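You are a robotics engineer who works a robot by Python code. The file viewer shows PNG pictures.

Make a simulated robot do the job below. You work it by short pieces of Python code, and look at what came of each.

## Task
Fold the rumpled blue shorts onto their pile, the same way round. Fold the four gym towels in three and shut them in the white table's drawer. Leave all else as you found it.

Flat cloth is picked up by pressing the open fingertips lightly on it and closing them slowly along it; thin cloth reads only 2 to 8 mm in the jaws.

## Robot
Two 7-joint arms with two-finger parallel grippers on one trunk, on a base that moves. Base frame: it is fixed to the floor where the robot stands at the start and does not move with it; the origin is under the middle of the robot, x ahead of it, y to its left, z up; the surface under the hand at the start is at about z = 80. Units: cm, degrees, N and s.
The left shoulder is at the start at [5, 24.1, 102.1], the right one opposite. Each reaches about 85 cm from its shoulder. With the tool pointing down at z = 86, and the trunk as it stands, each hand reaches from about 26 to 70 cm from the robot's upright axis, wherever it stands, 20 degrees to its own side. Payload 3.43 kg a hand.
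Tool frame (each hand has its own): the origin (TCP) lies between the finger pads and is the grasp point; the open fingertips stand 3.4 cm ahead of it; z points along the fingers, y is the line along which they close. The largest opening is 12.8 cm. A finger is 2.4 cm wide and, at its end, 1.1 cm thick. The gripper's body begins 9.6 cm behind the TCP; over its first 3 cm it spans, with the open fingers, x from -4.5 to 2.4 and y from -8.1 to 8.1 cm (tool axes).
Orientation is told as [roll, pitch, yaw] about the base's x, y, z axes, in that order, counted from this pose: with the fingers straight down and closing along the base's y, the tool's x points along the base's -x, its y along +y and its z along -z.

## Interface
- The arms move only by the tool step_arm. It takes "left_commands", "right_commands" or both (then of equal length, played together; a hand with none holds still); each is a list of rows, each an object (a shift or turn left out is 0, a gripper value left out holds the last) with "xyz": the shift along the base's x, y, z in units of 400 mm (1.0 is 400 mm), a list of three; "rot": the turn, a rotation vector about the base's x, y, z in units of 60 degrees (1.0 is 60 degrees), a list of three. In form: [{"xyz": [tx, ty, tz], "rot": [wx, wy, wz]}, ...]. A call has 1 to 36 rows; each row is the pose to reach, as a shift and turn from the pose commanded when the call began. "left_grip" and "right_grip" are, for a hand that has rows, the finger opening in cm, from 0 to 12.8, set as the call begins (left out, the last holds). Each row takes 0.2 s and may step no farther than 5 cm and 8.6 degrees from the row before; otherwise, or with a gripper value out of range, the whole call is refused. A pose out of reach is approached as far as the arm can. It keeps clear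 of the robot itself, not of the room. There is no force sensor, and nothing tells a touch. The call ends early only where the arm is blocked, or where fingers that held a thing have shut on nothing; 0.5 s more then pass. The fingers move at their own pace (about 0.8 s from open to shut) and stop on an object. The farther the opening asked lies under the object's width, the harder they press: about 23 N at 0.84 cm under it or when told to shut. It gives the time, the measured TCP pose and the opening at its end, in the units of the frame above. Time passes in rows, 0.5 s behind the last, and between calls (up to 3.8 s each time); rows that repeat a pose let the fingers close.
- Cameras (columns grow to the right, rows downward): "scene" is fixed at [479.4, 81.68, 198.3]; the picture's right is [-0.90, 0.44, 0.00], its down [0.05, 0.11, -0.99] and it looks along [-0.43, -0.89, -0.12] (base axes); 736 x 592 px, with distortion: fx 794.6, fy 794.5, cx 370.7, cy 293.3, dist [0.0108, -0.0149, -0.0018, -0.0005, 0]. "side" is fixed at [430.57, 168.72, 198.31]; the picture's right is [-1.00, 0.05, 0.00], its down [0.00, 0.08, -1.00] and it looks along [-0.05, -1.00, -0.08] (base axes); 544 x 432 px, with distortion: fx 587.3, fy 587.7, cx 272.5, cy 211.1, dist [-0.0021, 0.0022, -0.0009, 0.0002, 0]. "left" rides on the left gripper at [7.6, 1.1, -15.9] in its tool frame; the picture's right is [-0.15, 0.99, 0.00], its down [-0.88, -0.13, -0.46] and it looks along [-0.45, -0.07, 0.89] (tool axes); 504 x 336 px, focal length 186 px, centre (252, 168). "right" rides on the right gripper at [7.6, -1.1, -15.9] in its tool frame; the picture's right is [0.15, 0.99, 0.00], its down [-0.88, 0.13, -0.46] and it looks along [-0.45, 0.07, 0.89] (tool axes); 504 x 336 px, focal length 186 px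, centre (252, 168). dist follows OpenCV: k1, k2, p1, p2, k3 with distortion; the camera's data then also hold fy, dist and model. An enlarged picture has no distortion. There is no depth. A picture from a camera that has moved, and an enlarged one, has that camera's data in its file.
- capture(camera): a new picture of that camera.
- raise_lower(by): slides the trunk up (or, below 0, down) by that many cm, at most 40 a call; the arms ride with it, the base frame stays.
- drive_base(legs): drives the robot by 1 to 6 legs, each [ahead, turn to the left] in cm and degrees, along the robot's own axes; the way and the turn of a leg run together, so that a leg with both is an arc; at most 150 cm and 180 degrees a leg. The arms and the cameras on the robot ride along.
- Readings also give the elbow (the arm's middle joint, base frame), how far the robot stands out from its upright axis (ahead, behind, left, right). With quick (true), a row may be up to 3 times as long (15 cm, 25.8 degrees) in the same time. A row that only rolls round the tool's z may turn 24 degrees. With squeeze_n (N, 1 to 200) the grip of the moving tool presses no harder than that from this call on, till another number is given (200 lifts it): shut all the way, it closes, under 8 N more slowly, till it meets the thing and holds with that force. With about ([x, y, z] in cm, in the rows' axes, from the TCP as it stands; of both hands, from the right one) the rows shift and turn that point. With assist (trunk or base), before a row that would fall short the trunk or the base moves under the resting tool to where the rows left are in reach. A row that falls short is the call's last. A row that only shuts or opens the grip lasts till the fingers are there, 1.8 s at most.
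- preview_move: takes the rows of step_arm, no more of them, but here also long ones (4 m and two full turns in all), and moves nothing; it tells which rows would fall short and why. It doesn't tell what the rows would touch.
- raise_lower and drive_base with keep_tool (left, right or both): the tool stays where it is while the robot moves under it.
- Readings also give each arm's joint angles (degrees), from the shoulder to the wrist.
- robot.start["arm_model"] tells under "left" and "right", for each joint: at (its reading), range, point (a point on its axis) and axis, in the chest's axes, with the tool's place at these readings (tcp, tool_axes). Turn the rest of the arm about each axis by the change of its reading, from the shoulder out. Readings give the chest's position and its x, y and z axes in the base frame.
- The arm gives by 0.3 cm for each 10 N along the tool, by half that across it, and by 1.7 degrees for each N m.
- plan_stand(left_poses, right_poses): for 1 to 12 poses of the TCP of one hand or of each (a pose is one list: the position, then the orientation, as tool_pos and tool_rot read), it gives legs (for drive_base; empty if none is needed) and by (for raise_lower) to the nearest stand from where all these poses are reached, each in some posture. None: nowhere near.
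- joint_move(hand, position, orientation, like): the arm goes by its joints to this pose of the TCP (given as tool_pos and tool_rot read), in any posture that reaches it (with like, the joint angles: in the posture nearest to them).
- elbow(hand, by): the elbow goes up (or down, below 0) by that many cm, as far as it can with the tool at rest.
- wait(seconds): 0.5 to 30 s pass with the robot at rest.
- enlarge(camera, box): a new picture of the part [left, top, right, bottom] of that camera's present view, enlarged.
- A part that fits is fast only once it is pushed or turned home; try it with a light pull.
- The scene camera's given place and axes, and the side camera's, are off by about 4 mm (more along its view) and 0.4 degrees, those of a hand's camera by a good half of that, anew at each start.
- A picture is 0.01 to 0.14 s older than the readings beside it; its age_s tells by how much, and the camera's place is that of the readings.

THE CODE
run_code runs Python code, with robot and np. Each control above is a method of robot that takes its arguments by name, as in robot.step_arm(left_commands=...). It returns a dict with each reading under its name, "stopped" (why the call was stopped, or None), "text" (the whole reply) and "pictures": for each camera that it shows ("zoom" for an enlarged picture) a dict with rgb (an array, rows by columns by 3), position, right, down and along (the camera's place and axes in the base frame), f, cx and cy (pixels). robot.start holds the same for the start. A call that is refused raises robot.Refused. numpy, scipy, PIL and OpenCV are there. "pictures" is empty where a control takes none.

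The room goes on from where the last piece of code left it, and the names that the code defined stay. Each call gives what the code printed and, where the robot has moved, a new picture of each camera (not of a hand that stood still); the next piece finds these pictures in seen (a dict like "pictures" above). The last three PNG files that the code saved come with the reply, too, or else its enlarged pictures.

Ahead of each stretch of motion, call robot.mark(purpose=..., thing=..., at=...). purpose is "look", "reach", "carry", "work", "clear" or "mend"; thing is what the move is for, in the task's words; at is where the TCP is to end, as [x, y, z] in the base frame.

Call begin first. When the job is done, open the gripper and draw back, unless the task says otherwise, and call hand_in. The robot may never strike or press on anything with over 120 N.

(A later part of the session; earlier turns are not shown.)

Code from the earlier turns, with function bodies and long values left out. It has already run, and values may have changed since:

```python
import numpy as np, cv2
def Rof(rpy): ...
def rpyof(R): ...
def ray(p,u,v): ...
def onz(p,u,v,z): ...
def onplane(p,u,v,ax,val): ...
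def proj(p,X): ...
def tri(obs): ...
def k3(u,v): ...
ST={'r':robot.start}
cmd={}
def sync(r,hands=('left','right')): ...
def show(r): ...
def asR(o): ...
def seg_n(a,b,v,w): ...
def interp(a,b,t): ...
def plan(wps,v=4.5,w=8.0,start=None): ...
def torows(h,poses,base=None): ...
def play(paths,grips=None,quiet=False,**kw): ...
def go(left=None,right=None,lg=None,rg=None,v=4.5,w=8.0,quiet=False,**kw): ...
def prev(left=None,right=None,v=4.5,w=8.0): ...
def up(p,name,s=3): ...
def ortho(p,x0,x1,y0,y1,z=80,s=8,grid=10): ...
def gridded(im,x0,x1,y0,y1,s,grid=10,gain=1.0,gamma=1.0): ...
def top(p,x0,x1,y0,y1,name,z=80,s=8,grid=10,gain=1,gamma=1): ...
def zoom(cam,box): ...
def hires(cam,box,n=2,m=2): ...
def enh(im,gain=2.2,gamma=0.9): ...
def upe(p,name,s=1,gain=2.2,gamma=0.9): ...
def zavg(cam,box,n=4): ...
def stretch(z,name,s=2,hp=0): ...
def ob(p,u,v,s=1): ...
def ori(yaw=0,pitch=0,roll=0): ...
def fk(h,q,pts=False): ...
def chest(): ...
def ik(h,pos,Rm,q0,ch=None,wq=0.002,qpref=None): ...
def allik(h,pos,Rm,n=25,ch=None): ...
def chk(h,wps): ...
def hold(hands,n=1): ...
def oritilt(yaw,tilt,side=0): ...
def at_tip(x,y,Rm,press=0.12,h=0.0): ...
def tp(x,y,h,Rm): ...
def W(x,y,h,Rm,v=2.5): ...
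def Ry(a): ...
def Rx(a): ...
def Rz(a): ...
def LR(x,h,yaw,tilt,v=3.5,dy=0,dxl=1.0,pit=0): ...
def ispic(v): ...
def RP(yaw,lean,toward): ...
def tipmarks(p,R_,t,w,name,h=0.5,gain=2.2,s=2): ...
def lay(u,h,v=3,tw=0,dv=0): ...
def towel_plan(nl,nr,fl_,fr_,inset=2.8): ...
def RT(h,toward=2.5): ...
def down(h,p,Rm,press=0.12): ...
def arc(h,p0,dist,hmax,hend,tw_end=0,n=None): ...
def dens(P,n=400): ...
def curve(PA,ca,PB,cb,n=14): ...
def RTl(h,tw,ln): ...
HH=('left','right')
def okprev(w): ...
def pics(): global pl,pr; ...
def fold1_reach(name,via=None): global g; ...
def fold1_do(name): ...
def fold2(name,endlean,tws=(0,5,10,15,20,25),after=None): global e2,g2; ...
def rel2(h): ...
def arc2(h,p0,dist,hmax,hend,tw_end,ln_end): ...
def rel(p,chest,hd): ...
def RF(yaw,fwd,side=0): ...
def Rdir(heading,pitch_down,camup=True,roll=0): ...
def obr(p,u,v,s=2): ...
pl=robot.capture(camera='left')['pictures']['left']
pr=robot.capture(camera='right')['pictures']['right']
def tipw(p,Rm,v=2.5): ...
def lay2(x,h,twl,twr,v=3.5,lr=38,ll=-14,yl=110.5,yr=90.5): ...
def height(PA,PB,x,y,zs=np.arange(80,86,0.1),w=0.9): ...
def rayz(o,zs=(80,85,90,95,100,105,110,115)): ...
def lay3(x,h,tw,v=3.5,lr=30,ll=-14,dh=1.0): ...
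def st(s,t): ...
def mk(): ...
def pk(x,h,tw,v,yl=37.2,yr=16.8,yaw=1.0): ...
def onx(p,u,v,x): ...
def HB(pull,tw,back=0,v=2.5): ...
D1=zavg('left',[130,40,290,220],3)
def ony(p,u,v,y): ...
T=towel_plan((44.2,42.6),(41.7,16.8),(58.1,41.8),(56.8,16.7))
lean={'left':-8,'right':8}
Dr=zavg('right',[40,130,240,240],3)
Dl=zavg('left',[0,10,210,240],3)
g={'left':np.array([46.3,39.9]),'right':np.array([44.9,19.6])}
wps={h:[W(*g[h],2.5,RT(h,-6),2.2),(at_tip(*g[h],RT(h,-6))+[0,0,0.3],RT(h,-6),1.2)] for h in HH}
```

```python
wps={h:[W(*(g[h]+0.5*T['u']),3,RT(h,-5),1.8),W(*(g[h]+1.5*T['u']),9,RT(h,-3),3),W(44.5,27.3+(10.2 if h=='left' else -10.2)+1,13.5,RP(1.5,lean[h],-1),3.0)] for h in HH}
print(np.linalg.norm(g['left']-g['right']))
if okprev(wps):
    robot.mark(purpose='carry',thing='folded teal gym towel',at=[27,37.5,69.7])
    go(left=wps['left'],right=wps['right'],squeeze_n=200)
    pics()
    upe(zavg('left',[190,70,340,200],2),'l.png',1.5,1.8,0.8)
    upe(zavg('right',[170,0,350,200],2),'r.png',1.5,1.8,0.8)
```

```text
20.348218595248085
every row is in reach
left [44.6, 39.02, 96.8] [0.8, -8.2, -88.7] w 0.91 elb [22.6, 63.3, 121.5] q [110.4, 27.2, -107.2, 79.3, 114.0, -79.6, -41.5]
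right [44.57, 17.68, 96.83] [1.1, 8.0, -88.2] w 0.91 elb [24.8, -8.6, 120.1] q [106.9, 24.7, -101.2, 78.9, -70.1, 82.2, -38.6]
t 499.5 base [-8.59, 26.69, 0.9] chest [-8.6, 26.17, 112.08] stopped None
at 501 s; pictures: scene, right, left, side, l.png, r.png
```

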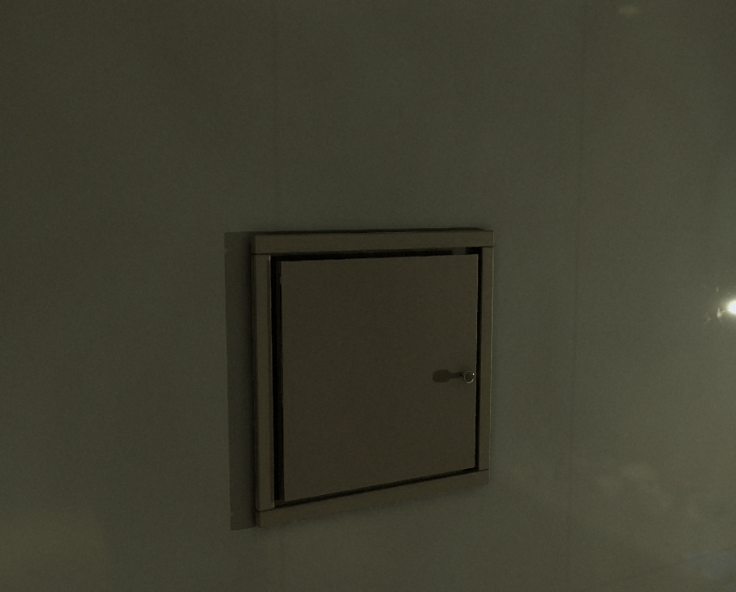

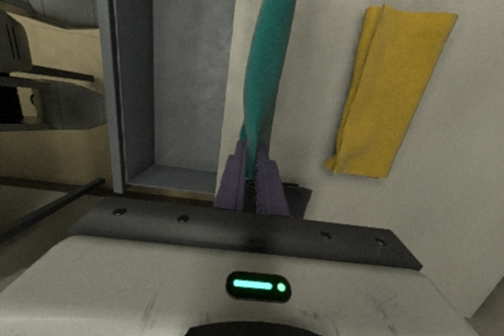

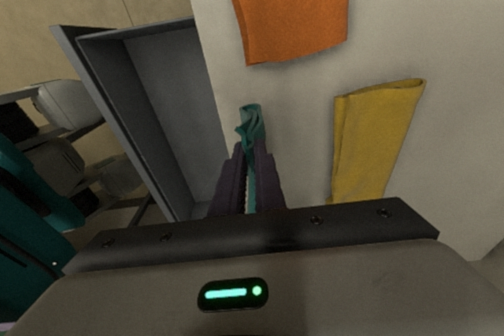

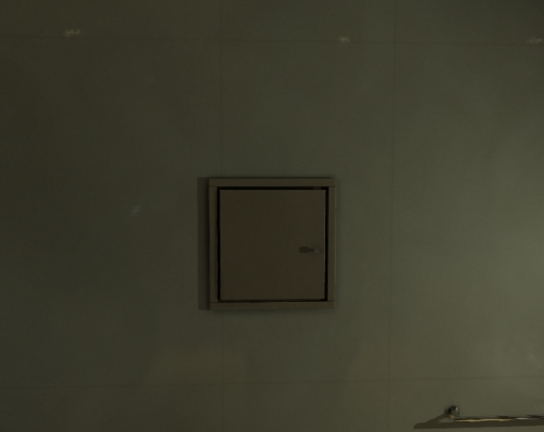

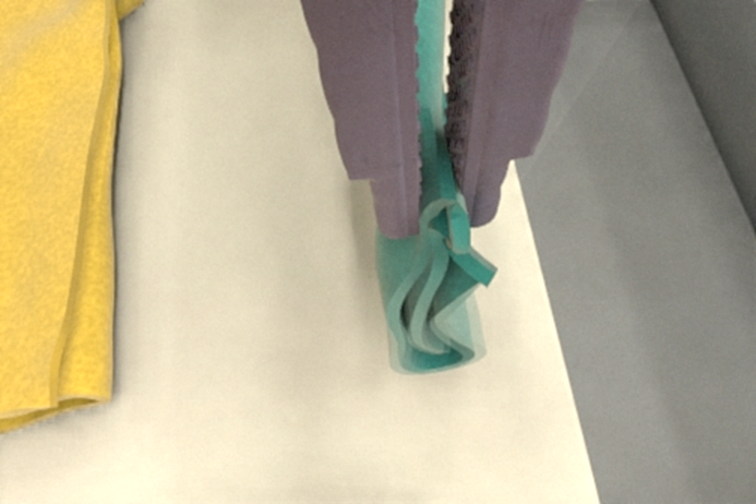

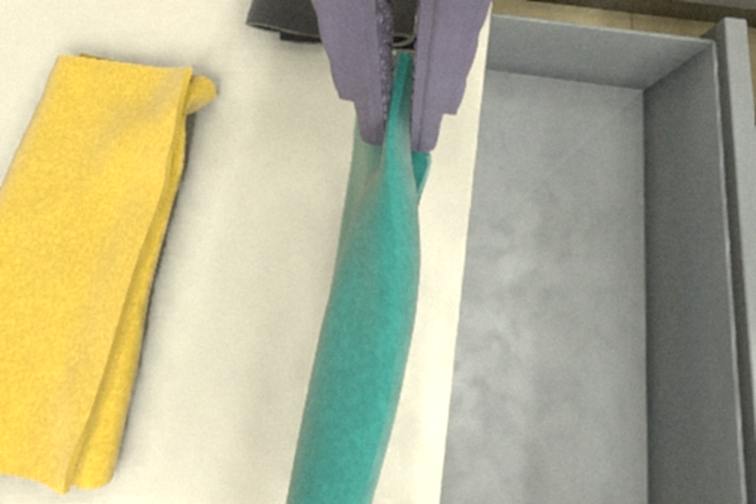

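```python
def dk(x,z,tw,v,yc=27.1,half=10.2,yaw=0.8,ln=None):
    ln=ln or lean; d=half*np.sin(np.radians(yaw))
    return (W(x-d,yc+half,z-80,RP(yaw,ln['left'],tw),v),W(x+d,yc-half,z-80,RP(yaw,ln['right'],tw),v))
P=[dk(36,92,-3,3),dk(35.8,82,-6,3.2),dk(37.2,75,-9,2.4),dk(37.2,72.6,-9,1.8),dk(35,70,-8,2.2),dk(32,67.8,-6,2.2),dk(29.5,66.3,-4,1.8)]
L=[p[0] for p in P]; Rr=[p[1] for p in P]
if okprev({'left':L,'right':Rr}):
    go(left=L,right=Rr)
    pics()
    upe(zavg('left',[170,70,370,200],2),'l.png',1.5,2.2,0.8)
    upe(zavg('right',[150,0,370,200],2),'r.png',1.5,2.2,0.8)
```

```text
every row is in reach
left [29.29, 37.72, 69.56] [4.0, -8.2, -89.9] w 0.87 elb [23.2, 65.3, 110.1] q [88.3, 30.8, -126.4, 110.2, 69.5, -47.5, -2.9]
right [29.55, 16.42, 69.52] [4.0, 8.1, -88.5] w 0.91 elb [24.0, -12.4, 108.3] q [84.2, 31.9, -121.3, 110.0, -112.2, 51.6, -3.7]
t 504.6 base [-8.58, 26.69, 0.9] chest [-8.6, 26.17, 112.11] stopped None
at 505 s; pictures: scene, right, left, side, l.png, r.png
```

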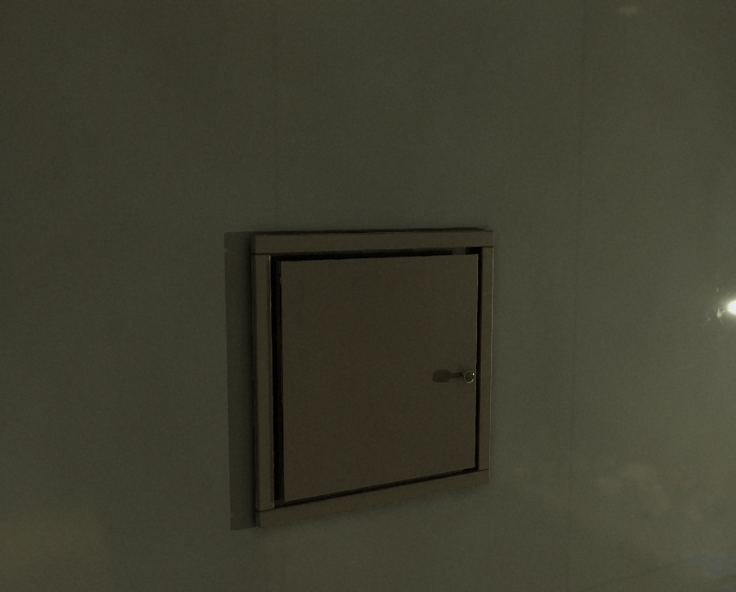

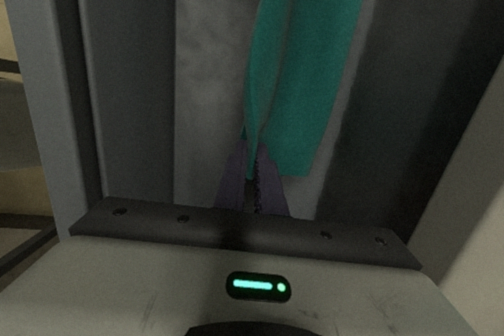

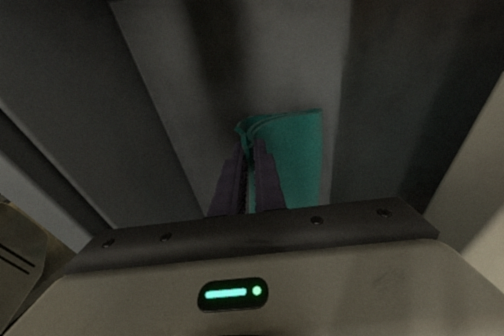

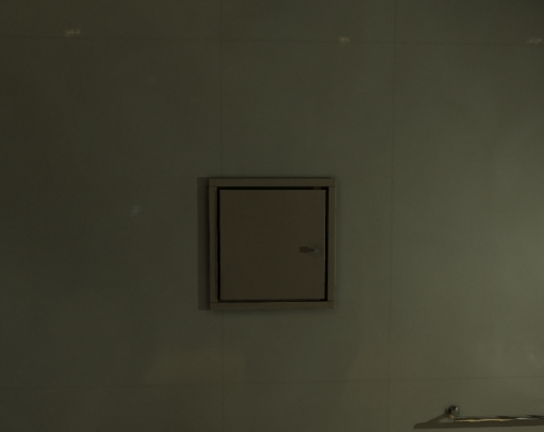

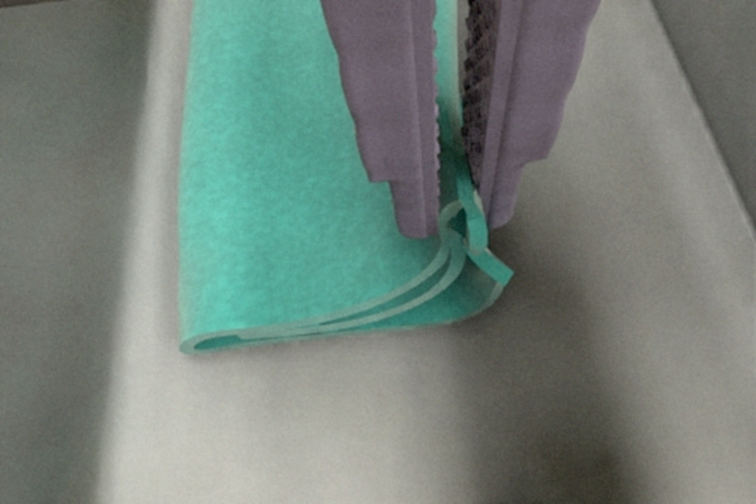

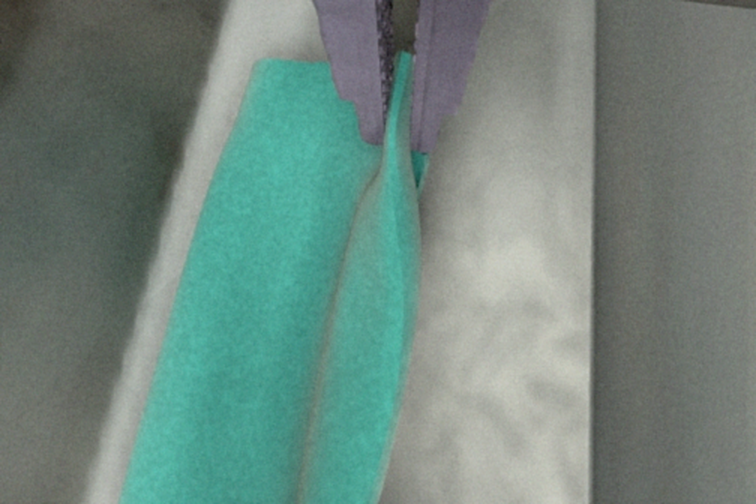

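```python
def relk(x,z,ln=None,yc=27.1,half=10.2,tw=-4):
    P=[dk(x-1.6,z+0.8,tw+1,0.9,yc,half,ln=ln),dk(x-2.0,z+4.5,tw,2.0,yc,half,ln=ln),dk(x+1,82,tw-2,4,yc,half,ln=ln)]
    return {h:[(cmd[h][0],None),(cmd[h][0]+[0,0,0.1],None,0.05)]+[p[i] for p in P] for i,h in enumerate(('left','right'))}
w=relk(29.5,66.3)
if okprev(w):
    robot.mark(purpose='clear',thing='folded teal gym towel',at=list(w['left'][-1][0]))
    go(left=w['left'],right=w['right'],lg=4.6,rg=4.6)
    pics()
    top(pl,16,44,4,50,'l.png',z=64,s=16,grid=5,gain=2.2)
    top(pr,16,44,4,50,'r.png',z=64,s=16,grid=5,gain=2.2)
    upe(zavg('left',[170,90,330,220],2),'z.png',1.5,2.2,0.8)
```

```text
every row is in reach
left [30.16, 37.77, 85.21] [5.7, -8.1, -90.0] w 4.6 elb [20.4, 68.2, 119.1] q [107.8, 37.5, -117.4, 121.4, 89.3, -59.9, -8.7]
right [30.43, 16.4, 85.26] [5.8, 7.9, -88.3] w 4.6 elb [22.2, -15.0, 117.2] q [103.0, 37.9, -111.7, 121.3, -93.0, 64.5, -7.5]
t 508.2 base [-8.58, 26.69, 0.9] chest [-8.6, 26.17, 112.15] stopped None
at 508 s; pictures: scene, right, left, side, l.png, r.png, z.png
```

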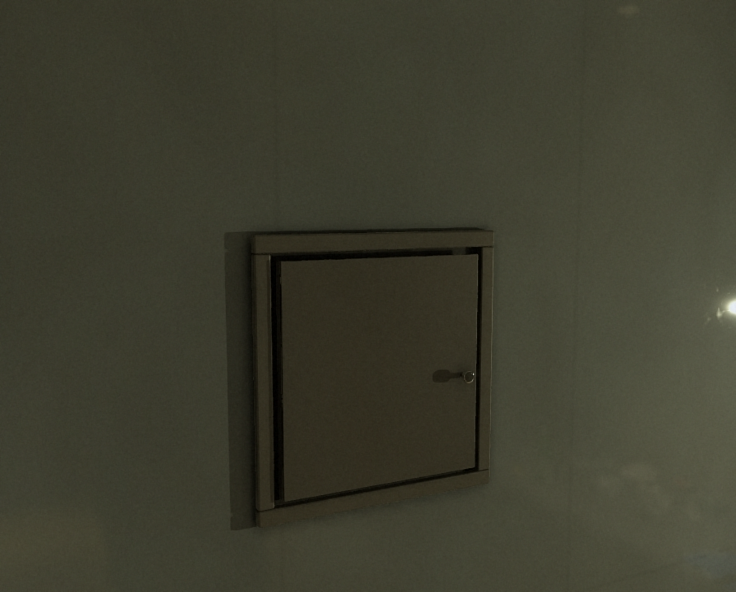

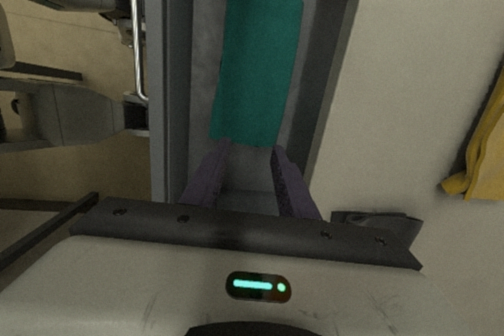

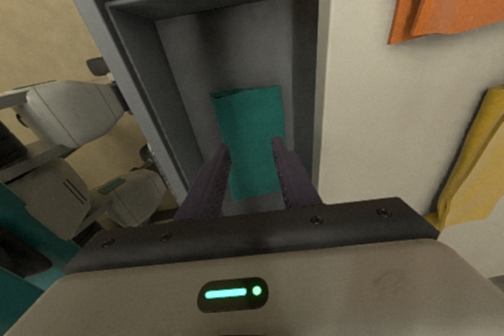

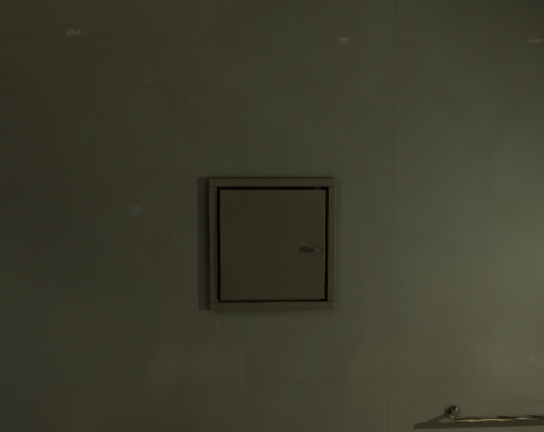

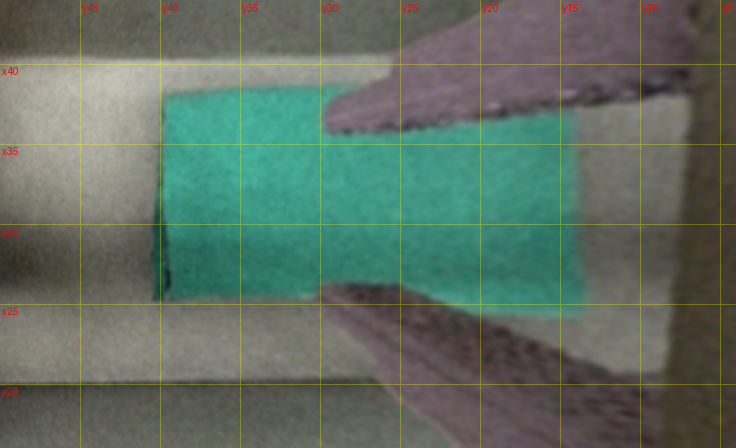

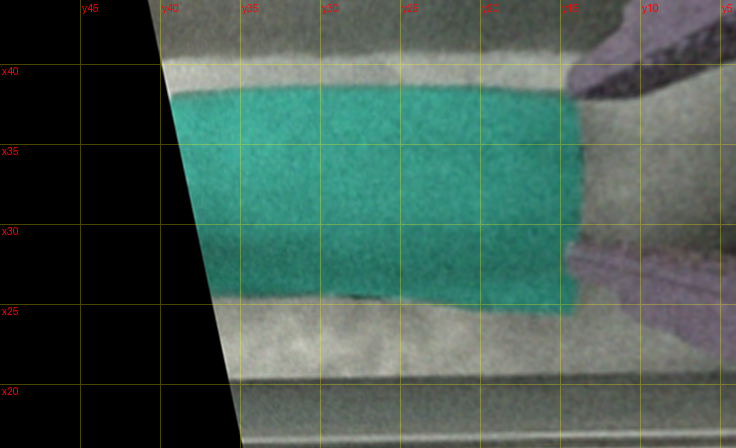

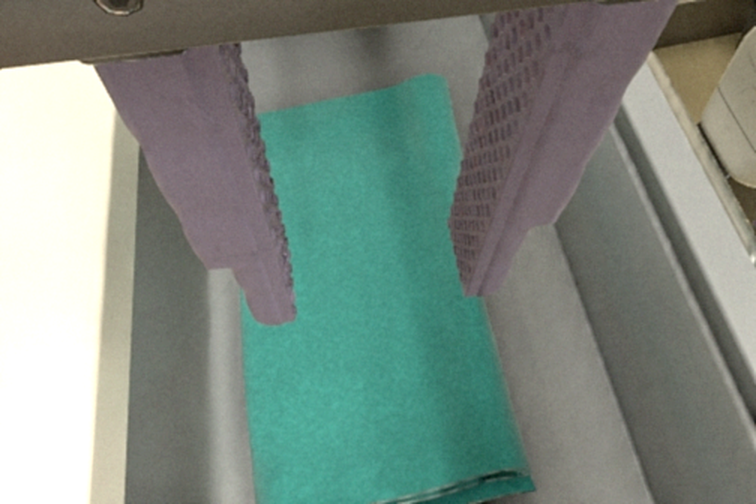

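```python
T=towel_plan((58.3,39.6),(59.3,14.2),(72.3,40.3),(72.1,14.2)); T['yaw']=1.5
g={'left':np.array([60.6,36.9]),'right':np.array([61.7,17.6])}
for ll,lr,tw in ((-14,16,-12),(-18,20,-13),(-22,22,-15)):
    lean={'left':ll,'right':lr}
    wps={h:[W(38,g[h][1],6,RP(1,lean[h]*0.7,-8),4.5),W(*g[h],5.5,RT(h,tw-1),4)] for h in HH}
    if okprev({h:wps[h]+[(at_tip(*g[h],RT(h,tw))+[0,0,0.6],RT(h,tw),1.2)] for h in HH}): break
print(lean,tw)
```

```text
every row is in reach
{'left': -14, 'right': 16} -12
at 508 s; pictures: scene, side
```

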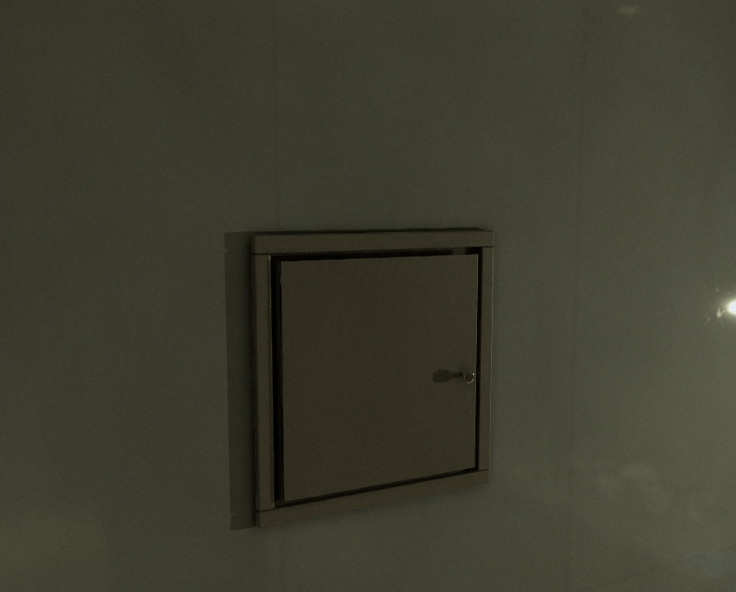

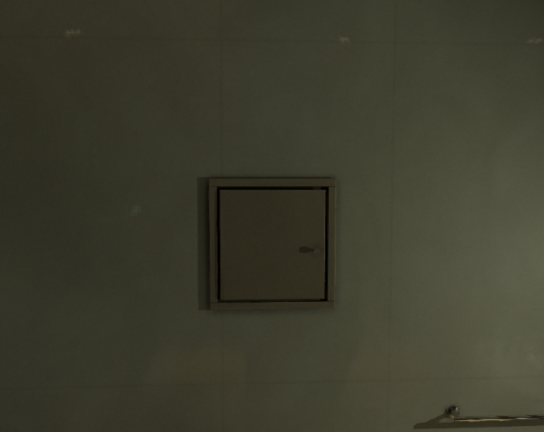

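```python
robot.mark(purpose='reach',thing='folded yellow gym towel',at=list(wps['left'][-1][0]))
go(left=wps['left'],right=wps['right'],lg=6.2,rg=6.6)
pics()
top(pl,48,78,8,46,'l.png',z=81.2,s=18,grid=5,gain=1.6)
top(pr,48,78,8,46,'r.png',z=81.2,s=18,grid=5,gain=1.6)
upe(zavg('right',[195,100,345,200],3),'z.png',1.7,1.8,0.8)
```

```text
left [59.97, 37.68, 88.53] [13.1, -13.7, -91.7] w 6.19 elb [26.8, 54.1, 113.1] q [92.6, 9.6, -102.7, 36.3, 109.0, -67.5, -67.0]
right [61.11, 16.66, 88.56] [13.3, 15.5, -84.8] w 6.61 elb [27.8, 0.5, 112.1] q [90.4, 7.7, -97.2, 29.3, -72.5, 69.7, -73.3]
t 510.6 base [-8.59, 26.69, 0.9] chest [-8.6, 26.17, 112.18] stopped None
at 511 s; pictures: scene, right, left, side, l.png, r.png, z.png
```

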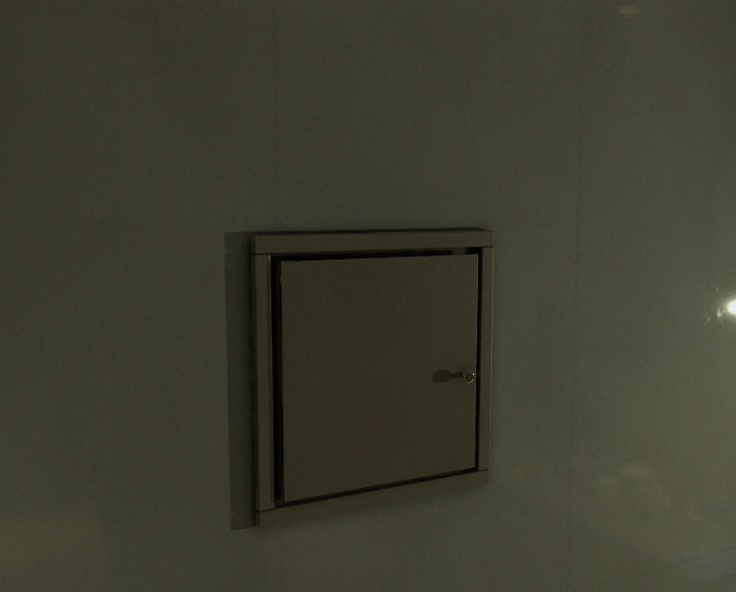

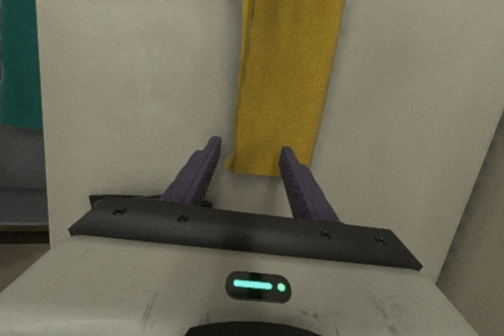

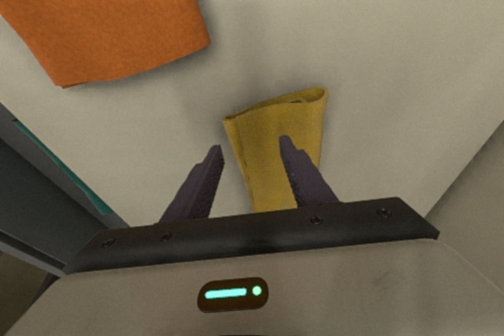

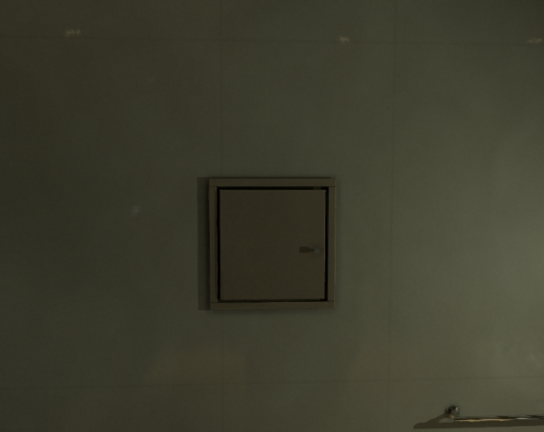

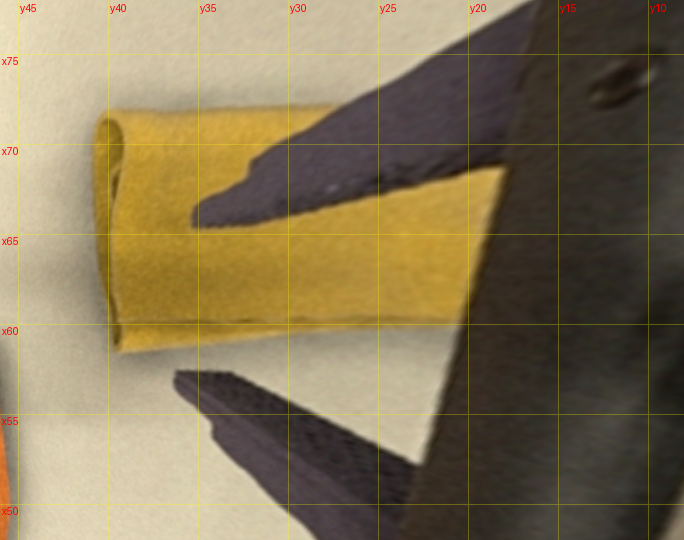

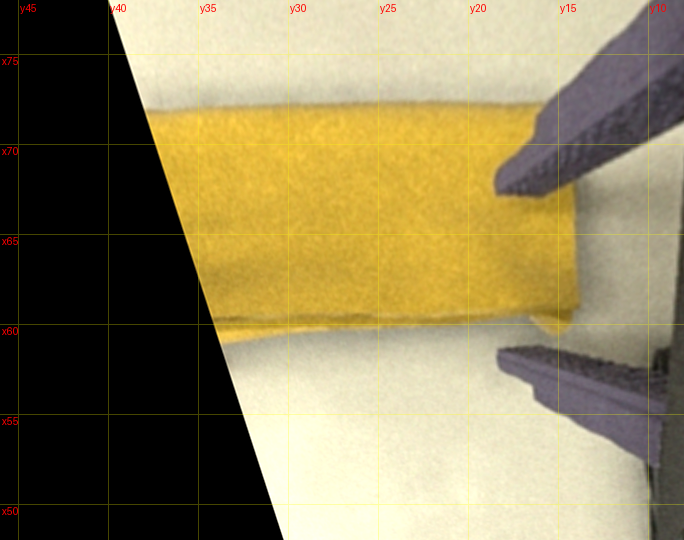

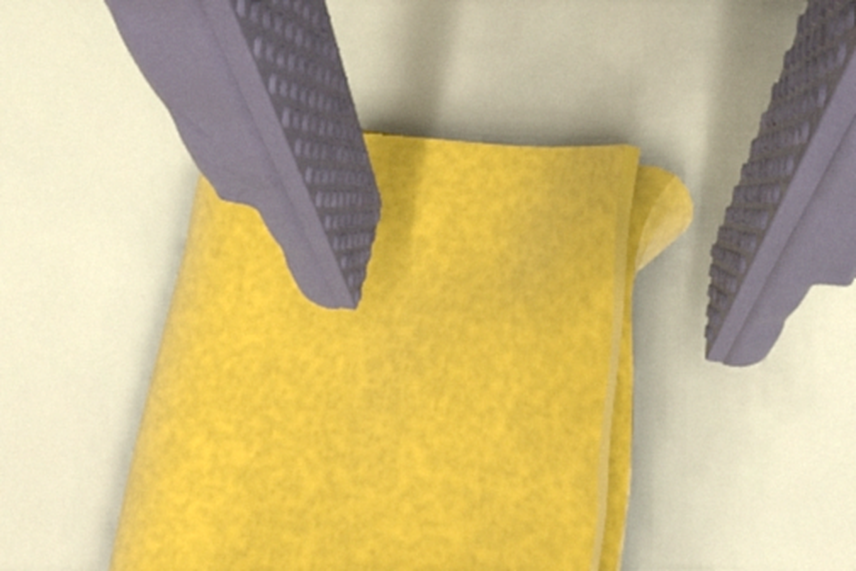

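```python
g={'left':np.array([60.6,36.9]),'right':np.array([61.2,18.6])}
for tw in (-10,-11,-12):
    wps={h:[W(*g[h],3.0,RT(h,tw),2.0),(at_tip(*g[h],RT(h,tw))+[0,0,0.48],RT(h,tw),1.2)] for h in HH}
    if okprev(wps): break
go(left=wps['left'],right=wps['right'],lg=5.6,rg=5.8,quiet=True)
if not ST['bad']:
    upe(zavg('right',[195,100,345,200],2),'z.png',1.5,1.8,0.8)
    r=play(hold(HH,1),{'left':0,'right':0},squeeze_n=30)
    upe(zavg('left',[190,80,370,200],2),'l.png',1.5,1.8,0.8)
    upe(zavg('right',[180,90,360,210],2),'r.png',1.5,1.8,0.8)
```

```text
every row is in reach
left [60.26, 37.64, 84.06] [10.9, -13.7, -91.0] w 1.56 elb [27.0, 50.3, 109.9] q [86.5, 2.7, -100.2, 21.4, 108.9, -68.8, -74.6]
right [60.8, 17.68, 84.23] [10.8, 15.8, -85.5] w 1.06 elb [27.5, 6.0, 109.3] q [85.2, -2.6, -96.2, 9.9, -70.6, 71.3, -82.6]
t 514.1 base [-8.58, 26.69, 0.9] chest [-8.73, 26.16, 112.11] stopped None
at 514 s; pictures: scene, right, left, side, z.png, l.png, r.png
```

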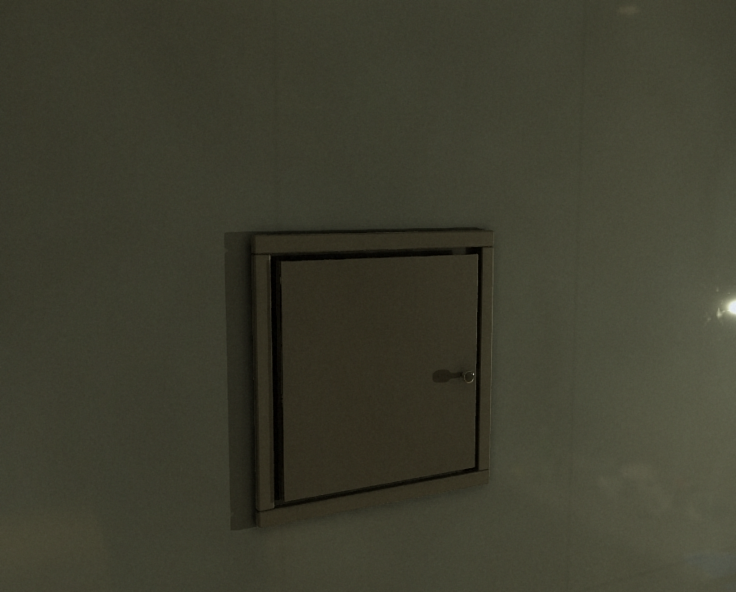

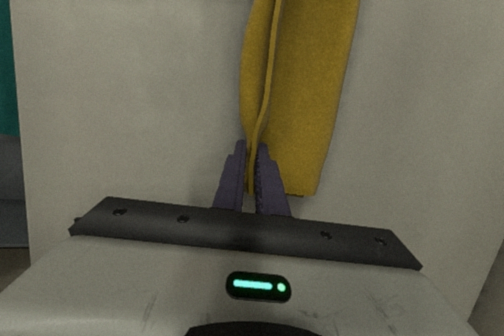

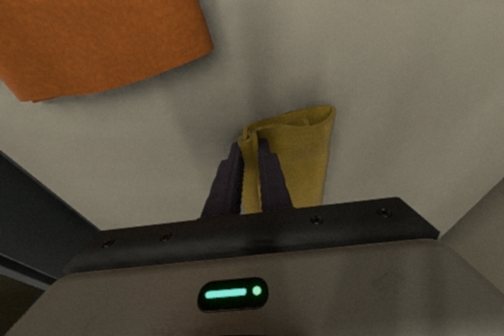

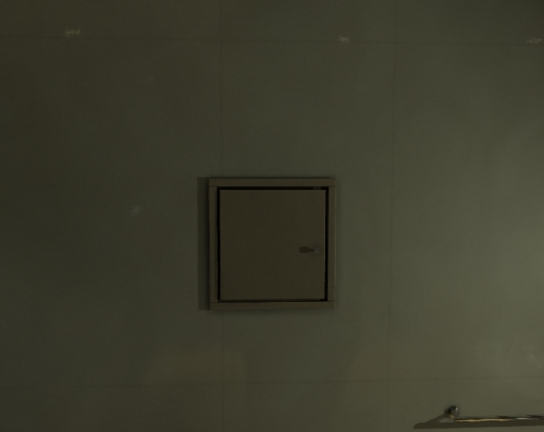

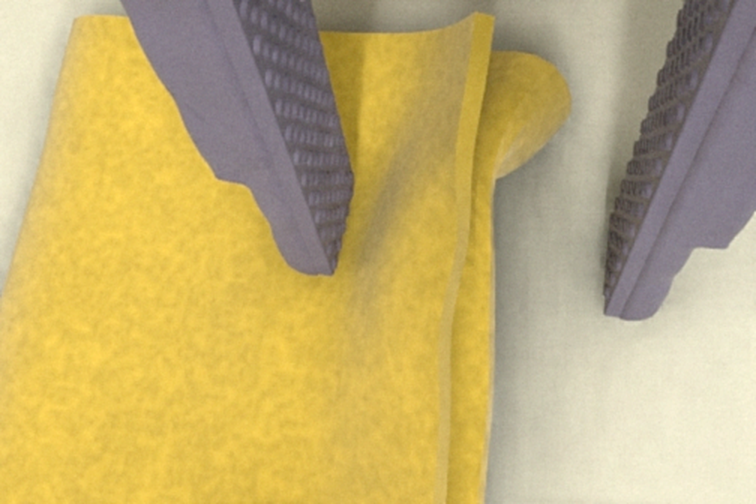

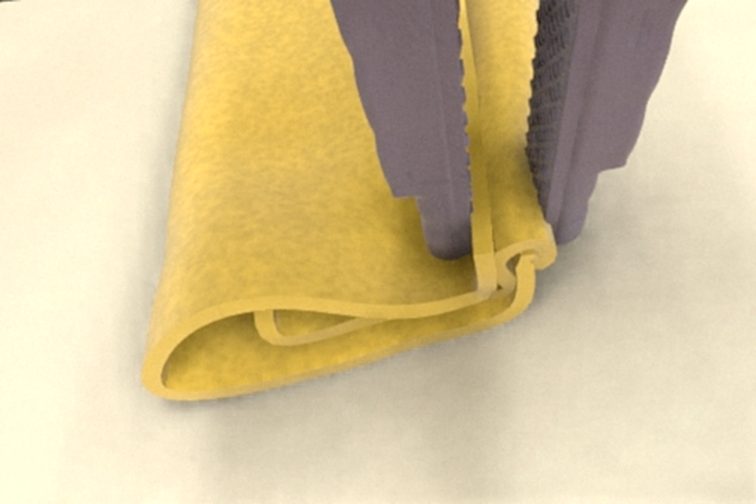

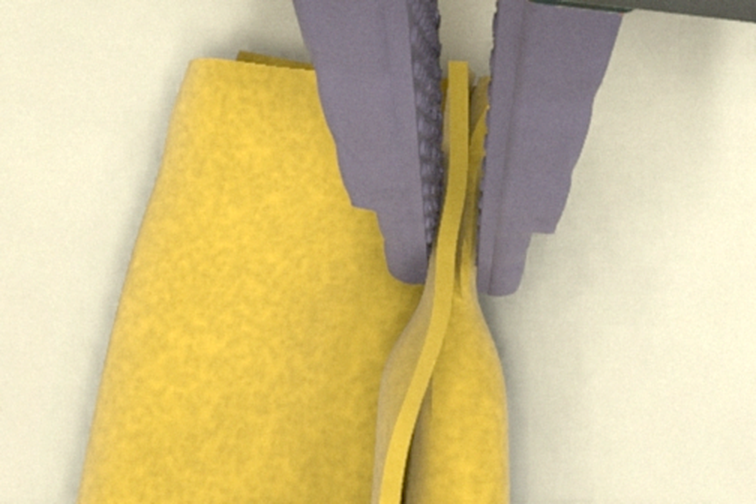

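```python
K=dict(yc=27.75,half=9.25)
P0=[{h:W(*(g[h]+[0.3,0]),3,RT(h,-11),1.8) for h in HH},{h:W(*(g[h]+[-1,0]),10,RT(h,-12),3) for h in HH}]
P=[(p['left'],p['right']) for p in P0]+[dk(52,95,-8,3.5,**K),dk(38,94,-5,3.5,**K),dk(35.3,90,-5,2.8,**K),dk(35.5,82,-8,3,**K),dk(37.4,76.5,-12,2.2,**K),dk(37.5,74.6,-12,1.6,**K),dk(35.6,71.8,-11,2.2,**K),dk(32.3,69.3,-8,2.2,**K),dk(29.3,67.7,-6,1.8,**K)]
L=[p[0] for p in P]; Rr=[p[1] for p in P]
if okprev({'left':L,'right':Rr}):
    robot.mark(purpose='carry',thing='folded yellow gym towel',at=list(L[-1][0]))
    go(left=L,right=Rr,squeeze_n=200)
    pics()
    upe(zavg('left',[170,70,370,200],2),'l.png',1.5,2.2,0.8)
    upe(zavg('right',[150,0,370,200],2),'r.png',1.5,2.2,0.8)
```

```text
every row is in reach
left [28.91, 37.81, 70.78] [6.1, -14.0, -90.7] w 1.52 elb [21.0, 68.5, 109.3] q [86.1, 38.0, -123.2, 114.6, 64.7, -45.1, -4.5]
right [29.21, 17.62, 70.86] [6.1, 16.1, -87.5] w 0.84 elb [22.3, -15.1, 107.6] q [82.0, 37.8, -118.3, 114.0, -116.2, 46.4, -4.8]
t 520.3 base [-8.58, 26.69, 0.9] chest [-8.6, 26.17, 112.12] stopped None
at 520 s; pictures: scene, right, left, side, l.png, r.png
```

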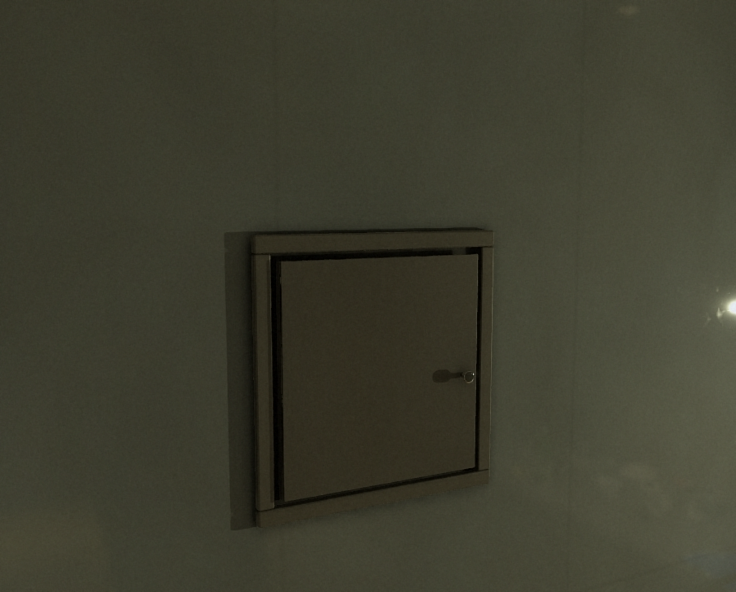

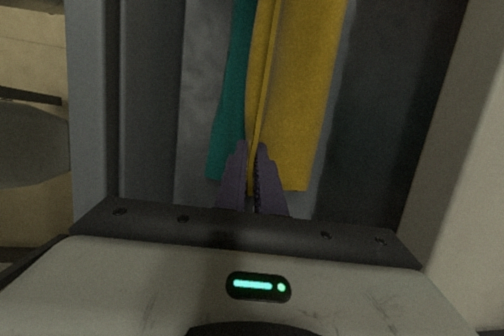

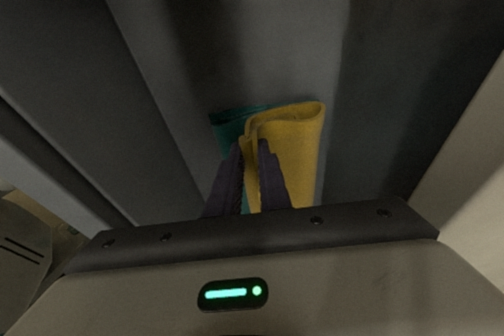

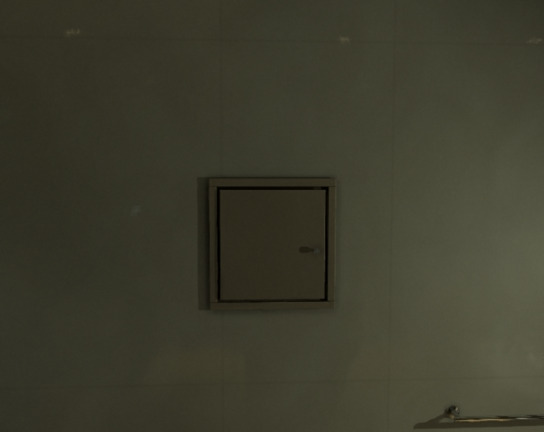

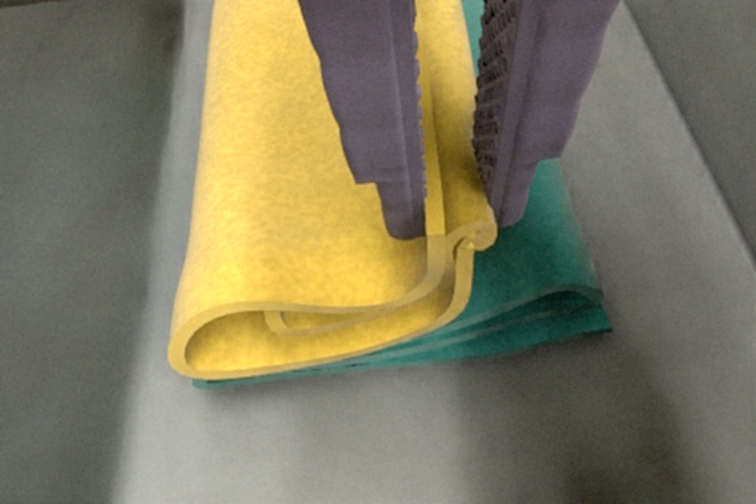

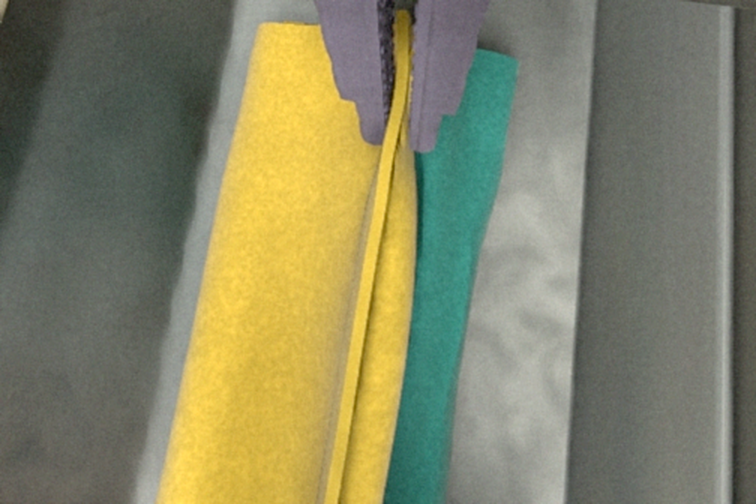

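```python
def relk2(x,z,K,ln=None,tw=-4,sw=3.0):
    P=[dk(x-sw,z+0.4,tw+1,1.1,ln=ln,**K),dk(x-sw-0.2,z+4,tw,2.0,ln=ln,**K),dk(x+1,83,tw-2,4,ln=ln,**K)]
    return {h:[(cmd[h][0],None),(cmd[h][0]+[0,0,0.1],None,0.05)]+[p[i] for p in P] for i,h in enumerate(('left','right'))}
w=relk2(29.3,67.7,K)
if okprev(w):
    robot.mark(purpose='clear',thing='folded yellow gym towel',at=list(w['left'][-1][0]))
    go(left=w['left'],right=w['right'],lg=4.2,rg=4.2)
    pics()
    top(pr,16,44,4,50,'r.png',z=66.5,s=16,grid=5,gain=2.0)
    YA=zavg('left',[170,60,330,220],3); upe(YA,'l.png',1.7,2.0,0.8)
    YB=zavg('right',[170,0,330,170],3); upe(YB,'z.png',1.7,2.0,0.8)
```

```text
every row is in reach
left [29.9, 37.77, 86.13] [6.0, -14.1, -90.6] w 4.22 elb [18.7, 70.8, 117.8] q [105.7, 43.7, -114.5, 123.6, 89.3, -57.5, -12.4]
right [30.27, 17.52, 86.17] [5.8, 16.0, -87.6] w 4.22 elb [20.7, -17.4, 115.7] q [100.0, 43.3, -108.3, 122.7, -92.4, 59.6, -11.5]
t 523.7 base [-8.58, 26.69, 0.9] chest [-8.59, 26.17, 112.2] stopped None
at 524 s; pictures: scene, right, left, side, r.png, l.png, z.png
```

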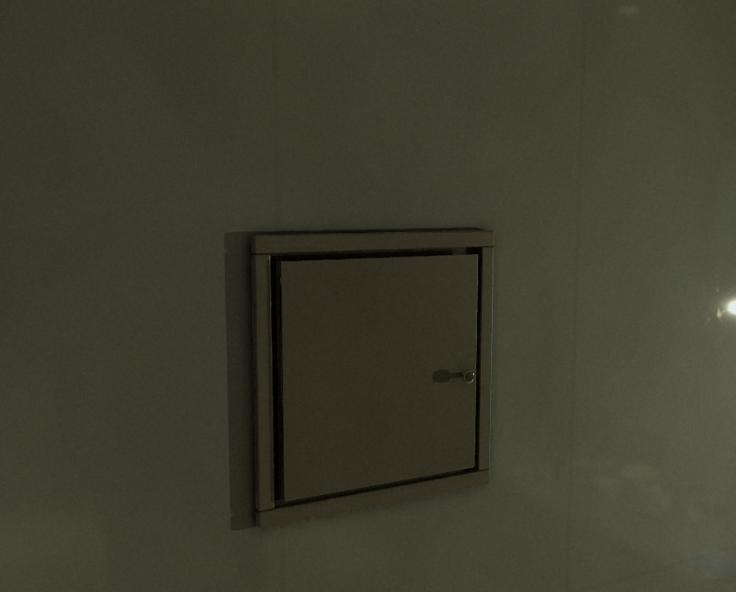

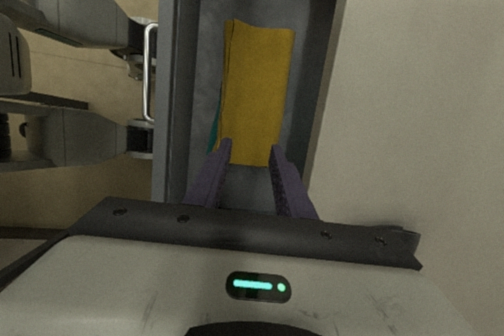

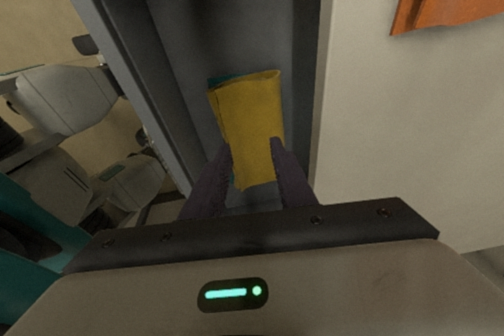

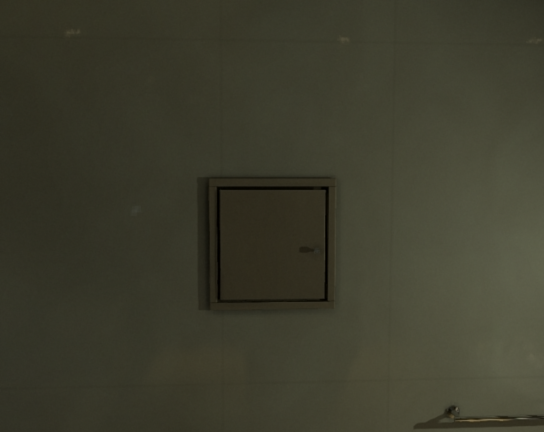

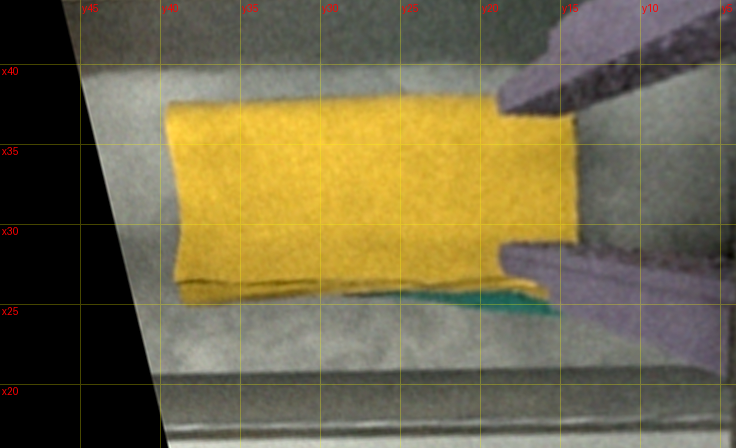

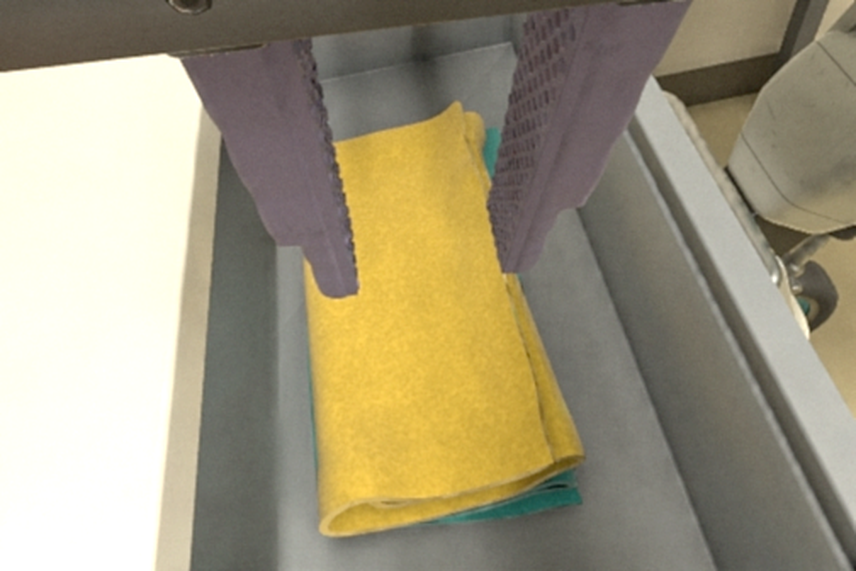

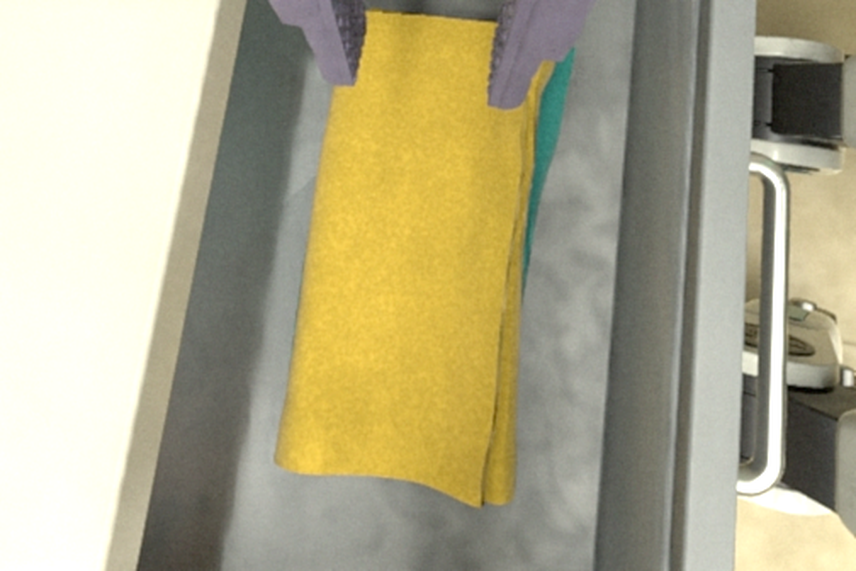

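```python
for x,y in ((28,33),(31,33),(35.5,33),(28,24),(31,24),(35,26)): print(x,y,height(YA,YB,x,y,zs=np.arange(64,71,0.15)))
T=towel_plan((44.8,9.2),(46.4,-17.2),(58.5,9.2),(59.6,-16.5)); print(T)
g={'left':T['nl']+2.0*T['u'],'right':T['nr']+2.0*T['u']}
for ll,lr in ((-16,-8),(-20,-12),(-25,-15),(-30,-20)):
    lean={'left':ll,'right':lr}
    wps={h:[W(37,g[h][1]*0.55+0.45*(37 if h=='left' else 17.5),9,RP(2,lean[h]*0.6+0.4*(-14 if h=='left' else 16),-7),4.5),W(*g[h],6.5,RT(h,-8),4)] for h in HH}
    if okprev({h:wps[h]+[(at_tip(*g[h],RT(h,-7))+[0,0,0.3],RT(h,-7),1.2),W(*g[h],13,RT(h,-6))] for h in HH}): break
print(lean)
for h in HH: chk(h,wps[h])
```

```text
28 33 (70.9, 0.29)
31 33 (64.9, 0.45)
35.5 33 (65.2, 0.39)
28 24 (65.8, 0.39)
31 24 (64.9, 0.73)
35 26 (67.9, 0.1)
{'u': array([1.  , 0.03]), 'v': array([-0.03,  1.  ]), 'L': 13.45455313267594, 'yaw': 1.4906318352623134, 'nl': array([44.87,  6.4 ]), 'nr': array([ 46.33, -14.4 ]), 'fl': array([58.57,  6.4 ]), 'fr': array([ 59.53, -13.7 ])}
left hand would fall short: row 10, 11, 12, 13, 14, 15, 16, 17, 18, 19, 20, 21, 22 (row 10: the arm would meet the robot's body; short by 1.6 cm and 0.0 degrees; no clear posture reaches the last pose from here; it does with the base 30.0 cm ahead and 0.0 to the left; it does with the tool turned by [0.0, -14.0, 4.0] degrees about the base axes; with assist the robot looks for a place from which the rows are in reach)
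left hand would fall short: row 11, 12, 13, 14, 15, 16, 17, 18, 19, 20, 21, 22 (row 11: the arm would meet the robot's body; short by 0.8 cm and 0.0 degrees; no clear posture reaches the last pose from here; it does with the base 10.0 cm ahead and 0.0 to the left and the trunk moved by -15.0; it does with the tool turned by [0.0, -14.0, 5.0] degrees about the base axes; with assist the robot looks for a place from which the rows are in reach)
every row is in reach
{'left': -25, 'right': -15}
left [36.57 21.38 92.16] [ 104.   17. -103.   98.   99.  -58.  -11.] 0.0 [ 25.  58. 119.]
left [46.41  7.88 89.55] [ 92. -12. -98.  48. 104. -59. -33.] 0.0 [ 26.  42. 113.]
right [36.58  0.12 92.37] [ 112.   56. -110.  113.  -87.   82.  -36.] 0.0 [ 15. -22. 118.]
right [ 47.85 -13.48  89.75] [ 107.   50. -115.   82.  -95.   80.  -58.] 0.0 [ 18. -20. 117.]
at 524 s; pictures: scene, side
```

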